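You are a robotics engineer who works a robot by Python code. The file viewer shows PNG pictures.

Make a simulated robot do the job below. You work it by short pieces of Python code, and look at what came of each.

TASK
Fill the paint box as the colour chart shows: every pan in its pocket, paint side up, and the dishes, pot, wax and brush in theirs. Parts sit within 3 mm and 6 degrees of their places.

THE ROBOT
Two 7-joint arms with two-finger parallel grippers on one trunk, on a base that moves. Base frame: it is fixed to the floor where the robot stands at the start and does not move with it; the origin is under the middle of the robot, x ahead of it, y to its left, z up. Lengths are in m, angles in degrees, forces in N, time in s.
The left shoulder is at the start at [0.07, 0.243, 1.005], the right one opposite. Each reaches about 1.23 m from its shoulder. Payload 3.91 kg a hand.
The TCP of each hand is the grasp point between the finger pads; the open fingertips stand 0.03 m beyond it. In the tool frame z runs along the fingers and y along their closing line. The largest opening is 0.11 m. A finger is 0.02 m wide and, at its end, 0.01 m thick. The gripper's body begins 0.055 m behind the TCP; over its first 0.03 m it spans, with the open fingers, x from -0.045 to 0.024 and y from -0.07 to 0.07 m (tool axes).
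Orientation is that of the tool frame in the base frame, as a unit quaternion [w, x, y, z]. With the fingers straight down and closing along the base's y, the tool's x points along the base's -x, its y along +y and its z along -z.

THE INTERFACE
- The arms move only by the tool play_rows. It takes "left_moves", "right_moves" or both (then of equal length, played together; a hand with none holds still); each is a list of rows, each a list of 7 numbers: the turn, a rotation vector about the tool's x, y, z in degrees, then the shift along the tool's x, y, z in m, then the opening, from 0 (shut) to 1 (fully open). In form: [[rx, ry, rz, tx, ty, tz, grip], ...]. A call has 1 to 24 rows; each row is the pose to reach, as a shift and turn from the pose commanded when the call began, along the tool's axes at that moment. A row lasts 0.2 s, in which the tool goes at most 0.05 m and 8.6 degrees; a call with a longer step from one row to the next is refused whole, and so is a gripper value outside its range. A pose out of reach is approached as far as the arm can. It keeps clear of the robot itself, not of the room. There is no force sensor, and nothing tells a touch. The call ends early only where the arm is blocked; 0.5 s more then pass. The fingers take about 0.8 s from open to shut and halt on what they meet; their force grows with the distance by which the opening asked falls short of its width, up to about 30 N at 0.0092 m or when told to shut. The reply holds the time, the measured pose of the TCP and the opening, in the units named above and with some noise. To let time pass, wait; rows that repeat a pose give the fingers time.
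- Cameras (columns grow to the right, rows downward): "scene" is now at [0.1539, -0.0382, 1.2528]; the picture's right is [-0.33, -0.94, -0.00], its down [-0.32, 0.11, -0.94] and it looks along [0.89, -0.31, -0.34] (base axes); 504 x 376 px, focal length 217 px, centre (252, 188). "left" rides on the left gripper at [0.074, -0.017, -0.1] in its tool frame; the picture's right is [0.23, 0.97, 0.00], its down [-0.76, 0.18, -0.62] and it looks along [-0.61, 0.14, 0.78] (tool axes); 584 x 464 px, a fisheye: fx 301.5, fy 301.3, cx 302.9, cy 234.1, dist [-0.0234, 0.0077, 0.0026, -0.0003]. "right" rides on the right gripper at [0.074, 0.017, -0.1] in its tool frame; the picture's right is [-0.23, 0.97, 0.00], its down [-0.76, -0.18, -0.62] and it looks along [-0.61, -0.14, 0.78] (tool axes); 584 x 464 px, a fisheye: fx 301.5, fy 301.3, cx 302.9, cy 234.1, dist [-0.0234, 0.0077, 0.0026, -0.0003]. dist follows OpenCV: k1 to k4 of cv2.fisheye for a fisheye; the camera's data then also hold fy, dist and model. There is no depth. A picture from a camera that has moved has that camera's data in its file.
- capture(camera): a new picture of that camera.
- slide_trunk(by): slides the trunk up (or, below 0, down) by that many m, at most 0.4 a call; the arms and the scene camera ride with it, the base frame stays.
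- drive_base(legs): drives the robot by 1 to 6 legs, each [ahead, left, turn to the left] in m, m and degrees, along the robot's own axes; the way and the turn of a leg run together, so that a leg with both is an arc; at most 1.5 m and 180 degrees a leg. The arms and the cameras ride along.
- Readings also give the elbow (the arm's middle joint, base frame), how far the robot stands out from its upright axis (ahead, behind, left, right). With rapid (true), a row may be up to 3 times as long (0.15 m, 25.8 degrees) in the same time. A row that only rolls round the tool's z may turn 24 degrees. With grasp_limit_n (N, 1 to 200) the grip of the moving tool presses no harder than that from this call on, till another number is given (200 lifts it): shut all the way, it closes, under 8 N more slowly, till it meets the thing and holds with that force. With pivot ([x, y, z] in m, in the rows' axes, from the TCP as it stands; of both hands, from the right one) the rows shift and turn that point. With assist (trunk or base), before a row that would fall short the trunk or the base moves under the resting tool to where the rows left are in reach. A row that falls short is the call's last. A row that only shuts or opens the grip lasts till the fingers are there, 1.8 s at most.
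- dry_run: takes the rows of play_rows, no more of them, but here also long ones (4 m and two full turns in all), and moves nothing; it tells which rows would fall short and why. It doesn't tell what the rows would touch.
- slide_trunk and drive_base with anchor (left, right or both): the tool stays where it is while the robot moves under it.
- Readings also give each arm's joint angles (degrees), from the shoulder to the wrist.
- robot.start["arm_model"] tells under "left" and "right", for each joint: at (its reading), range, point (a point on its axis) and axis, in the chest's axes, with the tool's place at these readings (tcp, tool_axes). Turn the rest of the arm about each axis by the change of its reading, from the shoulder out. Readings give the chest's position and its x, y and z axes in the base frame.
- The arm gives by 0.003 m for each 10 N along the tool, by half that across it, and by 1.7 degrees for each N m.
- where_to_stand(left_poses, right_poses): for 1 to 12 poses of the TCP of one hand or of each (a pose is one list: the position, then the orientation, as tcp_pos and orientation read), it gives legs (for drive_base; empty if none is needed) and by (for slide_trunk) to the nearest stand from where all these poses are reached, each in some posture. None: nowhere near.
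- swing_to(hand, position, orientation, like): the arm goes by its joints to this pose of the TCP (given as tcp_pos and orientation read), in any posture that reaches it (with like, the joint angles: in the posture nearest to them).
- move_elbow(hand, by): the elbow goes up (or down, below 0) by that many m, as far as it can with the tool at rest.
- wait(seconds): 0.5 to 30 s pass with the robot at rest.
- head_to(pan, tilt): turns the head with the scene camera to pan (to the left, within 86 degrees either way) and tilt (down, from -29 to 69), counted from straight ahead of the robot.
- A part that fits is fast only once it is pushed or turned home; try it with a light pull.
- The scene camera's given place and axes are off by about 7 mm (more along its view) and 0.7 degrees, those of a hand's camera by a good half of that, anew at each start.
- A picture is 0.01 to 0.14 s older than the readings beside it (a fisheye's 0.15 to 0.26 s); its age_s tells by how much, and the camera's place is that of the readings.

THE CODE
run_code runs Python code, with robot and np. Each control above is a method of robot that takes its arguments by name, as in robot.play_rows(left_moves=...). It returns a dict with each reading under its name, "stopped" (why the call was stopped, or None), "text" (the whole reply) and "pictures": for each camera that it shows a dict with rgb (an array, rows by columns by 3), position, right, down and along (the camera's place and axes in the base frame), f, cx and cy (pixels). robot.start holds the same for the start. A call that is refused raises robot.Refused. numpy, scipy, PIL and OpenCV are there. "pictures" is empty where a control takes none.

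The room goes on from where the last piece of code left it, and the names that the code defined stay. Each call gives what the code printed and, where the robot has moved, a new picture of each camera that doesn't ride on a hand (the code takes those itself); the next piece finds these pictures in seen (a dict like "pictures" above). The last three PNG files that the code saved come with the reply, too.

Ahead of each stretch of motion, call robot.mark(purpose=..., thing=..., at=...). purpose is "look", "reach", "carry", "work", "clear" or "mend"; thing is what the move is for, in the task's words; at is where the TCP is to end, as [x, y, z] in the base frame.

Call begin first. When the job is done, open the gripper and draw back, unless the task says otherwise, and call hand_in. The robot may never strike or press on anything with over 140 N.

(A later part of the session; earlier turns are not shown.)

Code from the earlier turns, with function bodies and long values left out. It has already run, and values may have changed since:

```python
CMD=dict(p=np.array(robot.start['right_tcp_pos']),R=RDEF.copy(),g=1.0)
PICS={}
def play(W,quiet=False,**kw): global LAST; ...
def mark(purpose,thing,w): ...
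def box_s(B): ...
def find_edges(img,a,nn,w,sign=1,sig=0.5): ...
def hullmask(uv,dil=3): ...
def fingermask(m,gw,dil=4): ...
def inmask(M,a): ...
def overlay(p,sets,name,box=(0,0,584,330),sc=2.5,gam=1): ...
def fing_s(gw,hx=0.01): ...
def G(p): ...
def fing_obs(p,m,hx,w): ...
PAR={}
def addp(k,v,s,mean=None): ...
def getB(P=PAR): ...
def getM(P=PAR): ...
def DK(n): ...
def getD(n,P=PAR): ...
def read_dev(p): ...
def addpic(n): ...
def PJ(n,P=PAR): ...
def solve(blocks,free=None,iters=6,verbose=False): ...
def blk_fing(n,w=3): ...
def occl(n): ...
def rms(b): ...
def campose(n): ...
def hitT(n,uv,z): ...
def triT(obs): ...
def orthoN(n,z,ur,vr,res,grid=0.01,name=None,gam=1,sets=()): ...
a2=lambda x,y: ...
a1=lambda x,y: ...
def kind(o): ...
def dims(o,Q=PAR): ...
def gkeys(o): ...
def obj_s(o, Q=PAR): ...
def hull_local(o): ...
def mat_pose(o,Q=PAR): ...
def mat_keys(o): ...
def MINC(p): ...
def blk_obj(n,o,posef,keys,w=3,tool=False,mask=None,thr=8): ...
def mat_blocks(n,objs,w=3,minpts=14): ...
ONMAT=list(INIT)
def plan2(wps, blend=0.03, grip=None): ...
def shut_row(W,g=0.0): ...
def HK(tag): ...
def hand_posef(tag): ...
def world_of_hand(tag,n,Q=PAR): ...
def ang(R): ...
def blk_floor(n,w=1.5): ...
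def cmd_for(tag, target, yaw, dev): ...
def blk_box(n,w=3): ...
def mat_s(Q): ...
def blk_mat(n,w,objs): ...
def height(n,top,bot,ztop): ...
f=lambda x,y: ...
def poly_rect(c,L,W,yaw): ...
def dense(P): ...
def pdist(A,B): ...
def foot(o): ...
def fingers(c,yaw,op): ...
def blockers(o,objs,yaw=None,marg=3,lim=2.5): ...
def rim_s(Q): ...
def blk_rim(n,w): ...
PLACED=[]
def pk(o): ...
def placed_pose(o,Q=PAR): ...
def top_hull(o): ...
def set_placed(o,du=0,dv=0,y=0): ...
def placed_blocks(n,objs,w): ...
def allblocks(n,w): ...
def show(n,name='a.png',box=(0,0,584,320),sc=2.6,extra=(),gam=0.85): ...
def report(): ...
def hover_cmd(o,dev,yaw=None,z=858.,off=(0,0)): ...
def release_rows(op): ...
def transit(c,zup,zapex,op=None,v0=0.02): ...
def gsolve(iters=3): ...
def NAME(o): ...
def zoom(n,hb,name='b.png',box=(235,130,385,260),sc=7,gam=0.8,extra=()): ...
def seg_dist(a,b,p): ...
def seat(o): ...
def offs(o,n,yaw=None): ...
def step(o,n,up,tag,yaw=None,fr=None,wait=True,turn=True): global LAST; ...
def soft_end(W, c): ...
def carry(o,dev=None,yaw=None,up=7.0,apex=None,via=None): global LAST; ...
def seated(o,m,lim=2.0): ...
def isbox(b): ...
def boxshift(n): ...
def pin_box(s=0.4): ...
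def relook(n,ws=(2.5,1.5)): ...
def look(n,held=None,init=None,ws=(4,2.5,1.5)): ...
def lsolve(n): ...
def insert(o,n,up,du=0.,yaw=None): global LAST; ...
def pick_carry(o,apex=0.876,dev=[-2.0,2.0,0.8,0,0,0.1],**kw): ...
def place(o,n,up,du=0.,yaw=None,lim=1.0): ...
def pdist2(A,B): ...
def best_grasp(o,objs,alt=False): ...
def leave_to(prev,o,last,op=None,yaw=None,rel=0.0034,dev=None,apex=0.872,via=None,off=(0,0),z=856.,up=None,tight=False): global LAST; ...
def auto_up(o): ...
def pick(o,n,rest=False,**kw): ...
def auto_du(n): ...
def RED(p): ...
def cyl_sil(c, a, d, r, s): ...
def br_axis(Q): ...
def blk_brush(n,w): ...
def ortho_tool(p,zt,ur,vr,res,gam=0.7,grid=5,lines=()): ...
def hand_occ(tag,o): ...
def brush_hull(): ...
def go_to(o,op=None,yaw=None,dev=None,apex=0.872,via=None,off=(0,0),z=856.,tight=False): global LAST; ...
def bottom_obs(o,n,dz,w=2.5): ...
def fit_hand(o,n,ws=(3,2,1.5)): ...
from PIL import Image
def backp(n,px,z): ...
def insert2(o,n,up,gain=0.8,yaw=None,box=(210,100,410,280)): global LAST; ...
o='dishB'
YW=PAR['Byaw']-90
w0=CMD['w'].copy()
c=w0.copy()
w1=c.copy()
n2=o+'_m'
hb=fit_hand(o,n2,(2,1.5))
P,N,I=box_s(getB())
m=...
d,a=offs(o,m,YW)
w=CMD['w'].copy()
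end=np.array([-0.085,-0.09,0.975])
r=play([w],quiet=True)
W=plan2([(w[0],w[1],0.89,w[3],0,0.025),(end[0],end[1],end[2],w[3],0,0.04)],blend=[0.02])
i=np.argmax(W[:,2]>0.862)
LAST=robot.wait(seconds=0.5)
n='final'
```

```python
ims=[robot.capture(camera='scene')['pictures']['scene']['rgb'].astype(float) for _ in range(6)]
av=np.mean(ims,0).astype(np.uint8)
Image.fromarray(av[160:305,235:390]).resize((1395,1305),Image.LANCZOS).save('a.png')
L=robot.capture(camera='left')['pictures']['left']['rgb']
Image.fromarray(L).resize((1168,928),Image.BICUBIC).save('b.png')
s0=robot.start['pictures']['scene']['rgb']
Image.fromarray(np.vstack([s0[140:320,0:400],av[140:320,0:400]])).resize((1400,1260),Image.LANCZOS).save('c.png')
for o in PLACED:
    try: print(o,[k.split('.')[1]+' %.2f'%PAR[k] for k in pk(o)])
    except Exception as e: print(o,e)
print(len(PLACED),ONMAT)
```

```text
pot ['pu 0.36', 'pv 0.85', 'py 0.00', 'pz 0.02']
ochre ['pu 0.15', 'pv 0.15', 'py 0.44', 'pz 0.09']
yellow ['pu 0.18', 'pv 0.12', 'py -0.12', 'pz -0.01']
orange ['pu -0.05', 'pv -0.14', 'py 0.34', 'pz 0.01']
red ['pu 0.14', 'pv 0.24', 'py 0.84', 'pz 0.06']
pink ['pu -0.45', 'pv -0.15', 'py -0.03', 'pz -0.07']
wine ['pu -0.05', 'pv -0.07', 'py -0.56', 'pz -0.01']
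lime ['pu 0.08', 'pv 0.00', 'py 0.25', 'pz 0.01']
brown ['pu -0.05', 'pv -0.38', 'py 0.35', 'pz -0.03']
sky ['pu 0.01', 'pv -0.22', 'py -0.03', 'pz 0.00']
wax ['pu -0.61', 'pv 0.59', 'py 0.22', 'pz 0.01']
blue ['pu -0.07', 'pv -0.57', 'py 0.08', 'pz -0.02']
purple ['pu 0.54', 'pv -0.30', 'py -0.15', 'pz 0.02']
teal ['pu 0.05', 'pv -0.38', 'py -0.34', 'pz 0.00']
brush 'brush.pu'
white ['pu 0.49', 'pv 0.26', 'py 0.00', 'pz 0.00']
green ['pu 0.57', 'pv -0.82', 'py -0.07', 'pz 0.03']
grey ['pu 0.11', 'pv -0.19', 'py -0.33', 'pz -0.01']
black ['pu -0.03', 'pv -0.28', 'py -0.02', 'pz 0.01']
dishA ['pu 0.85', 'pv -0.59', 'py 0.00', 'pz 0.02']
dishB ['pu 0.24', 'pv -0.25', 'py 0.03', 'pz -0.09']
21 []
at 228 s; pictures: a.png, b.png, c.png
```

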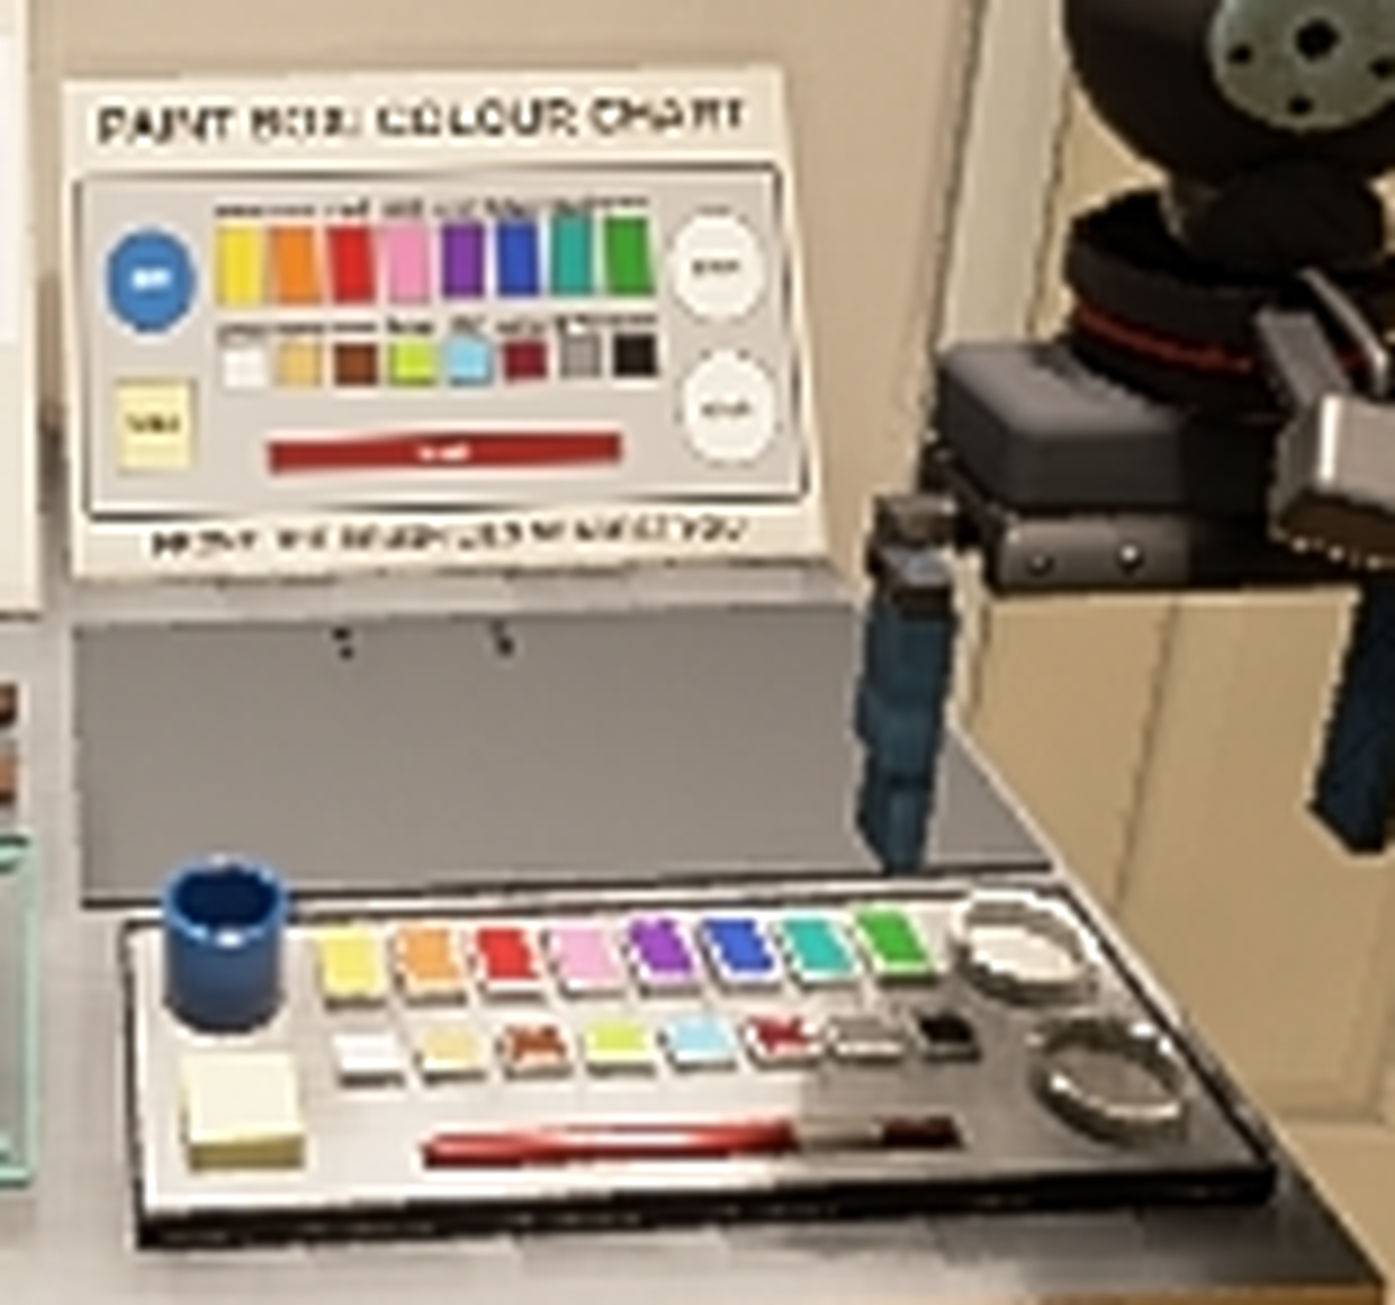

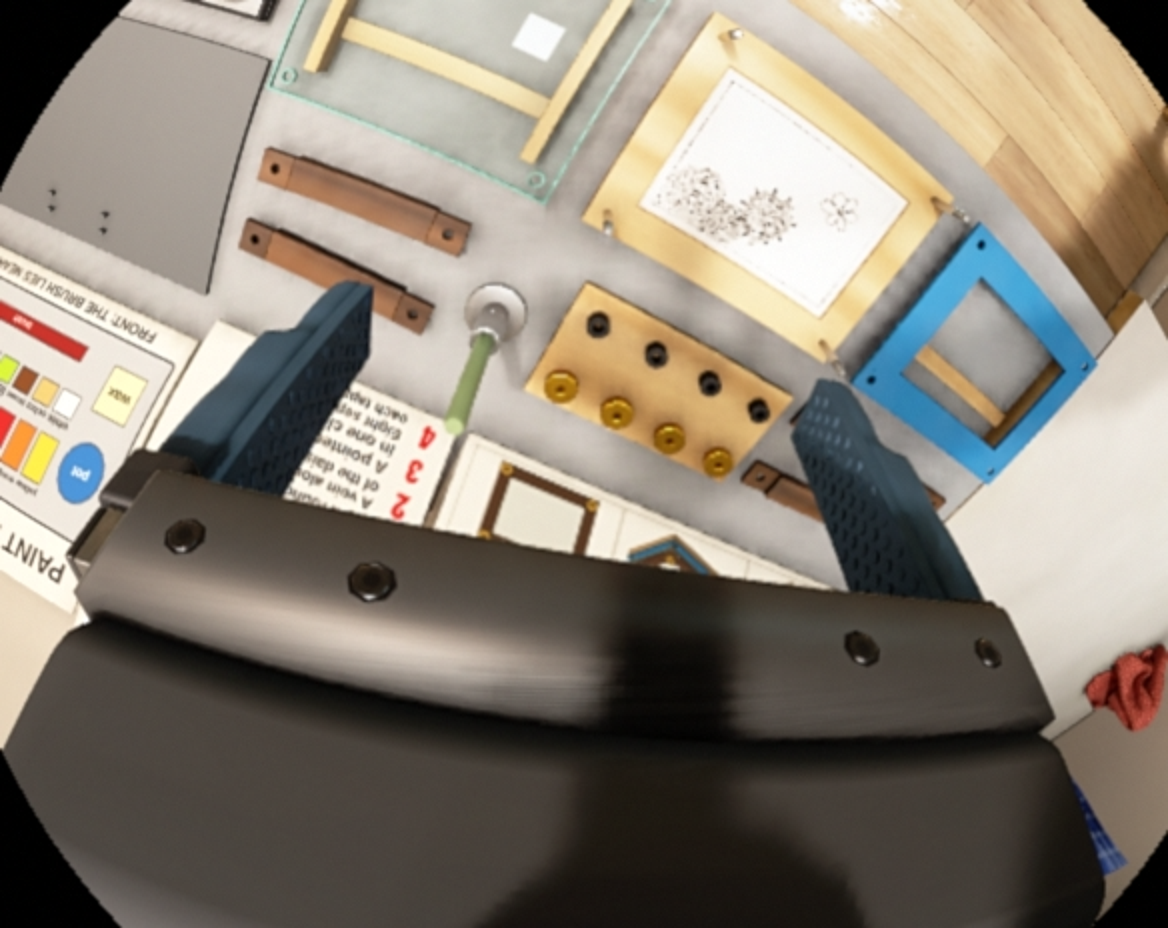

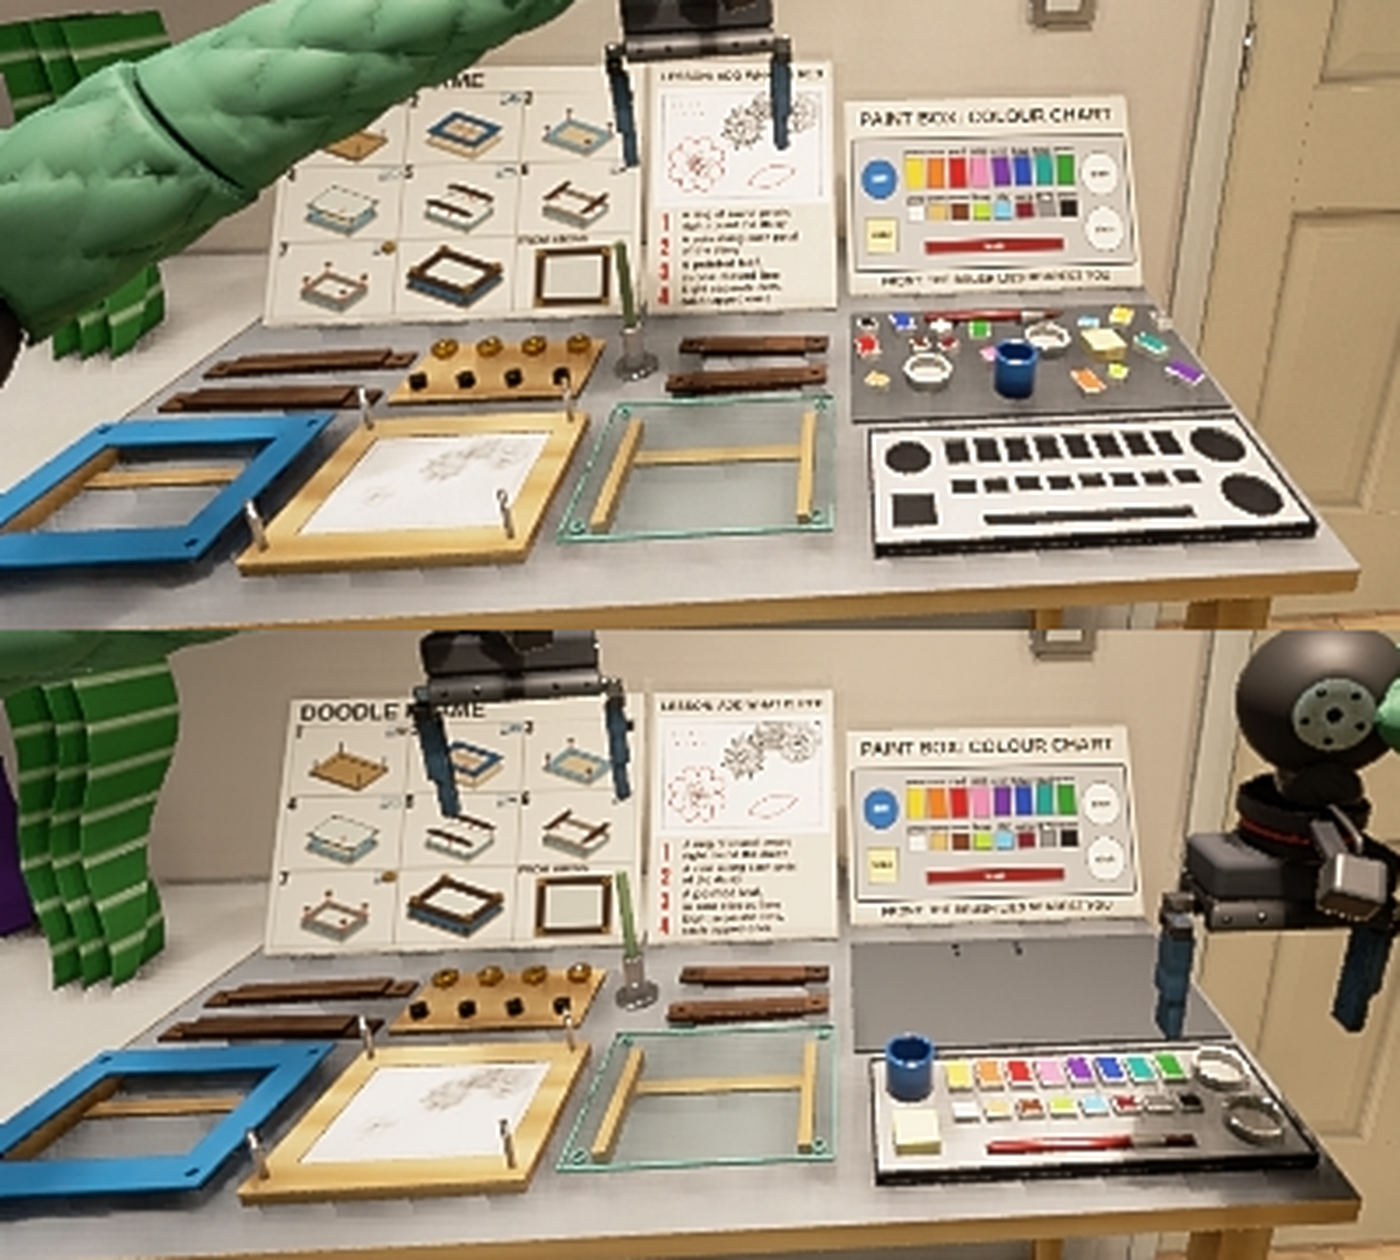

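Request:
hand_in()

```text
Handed in.
```

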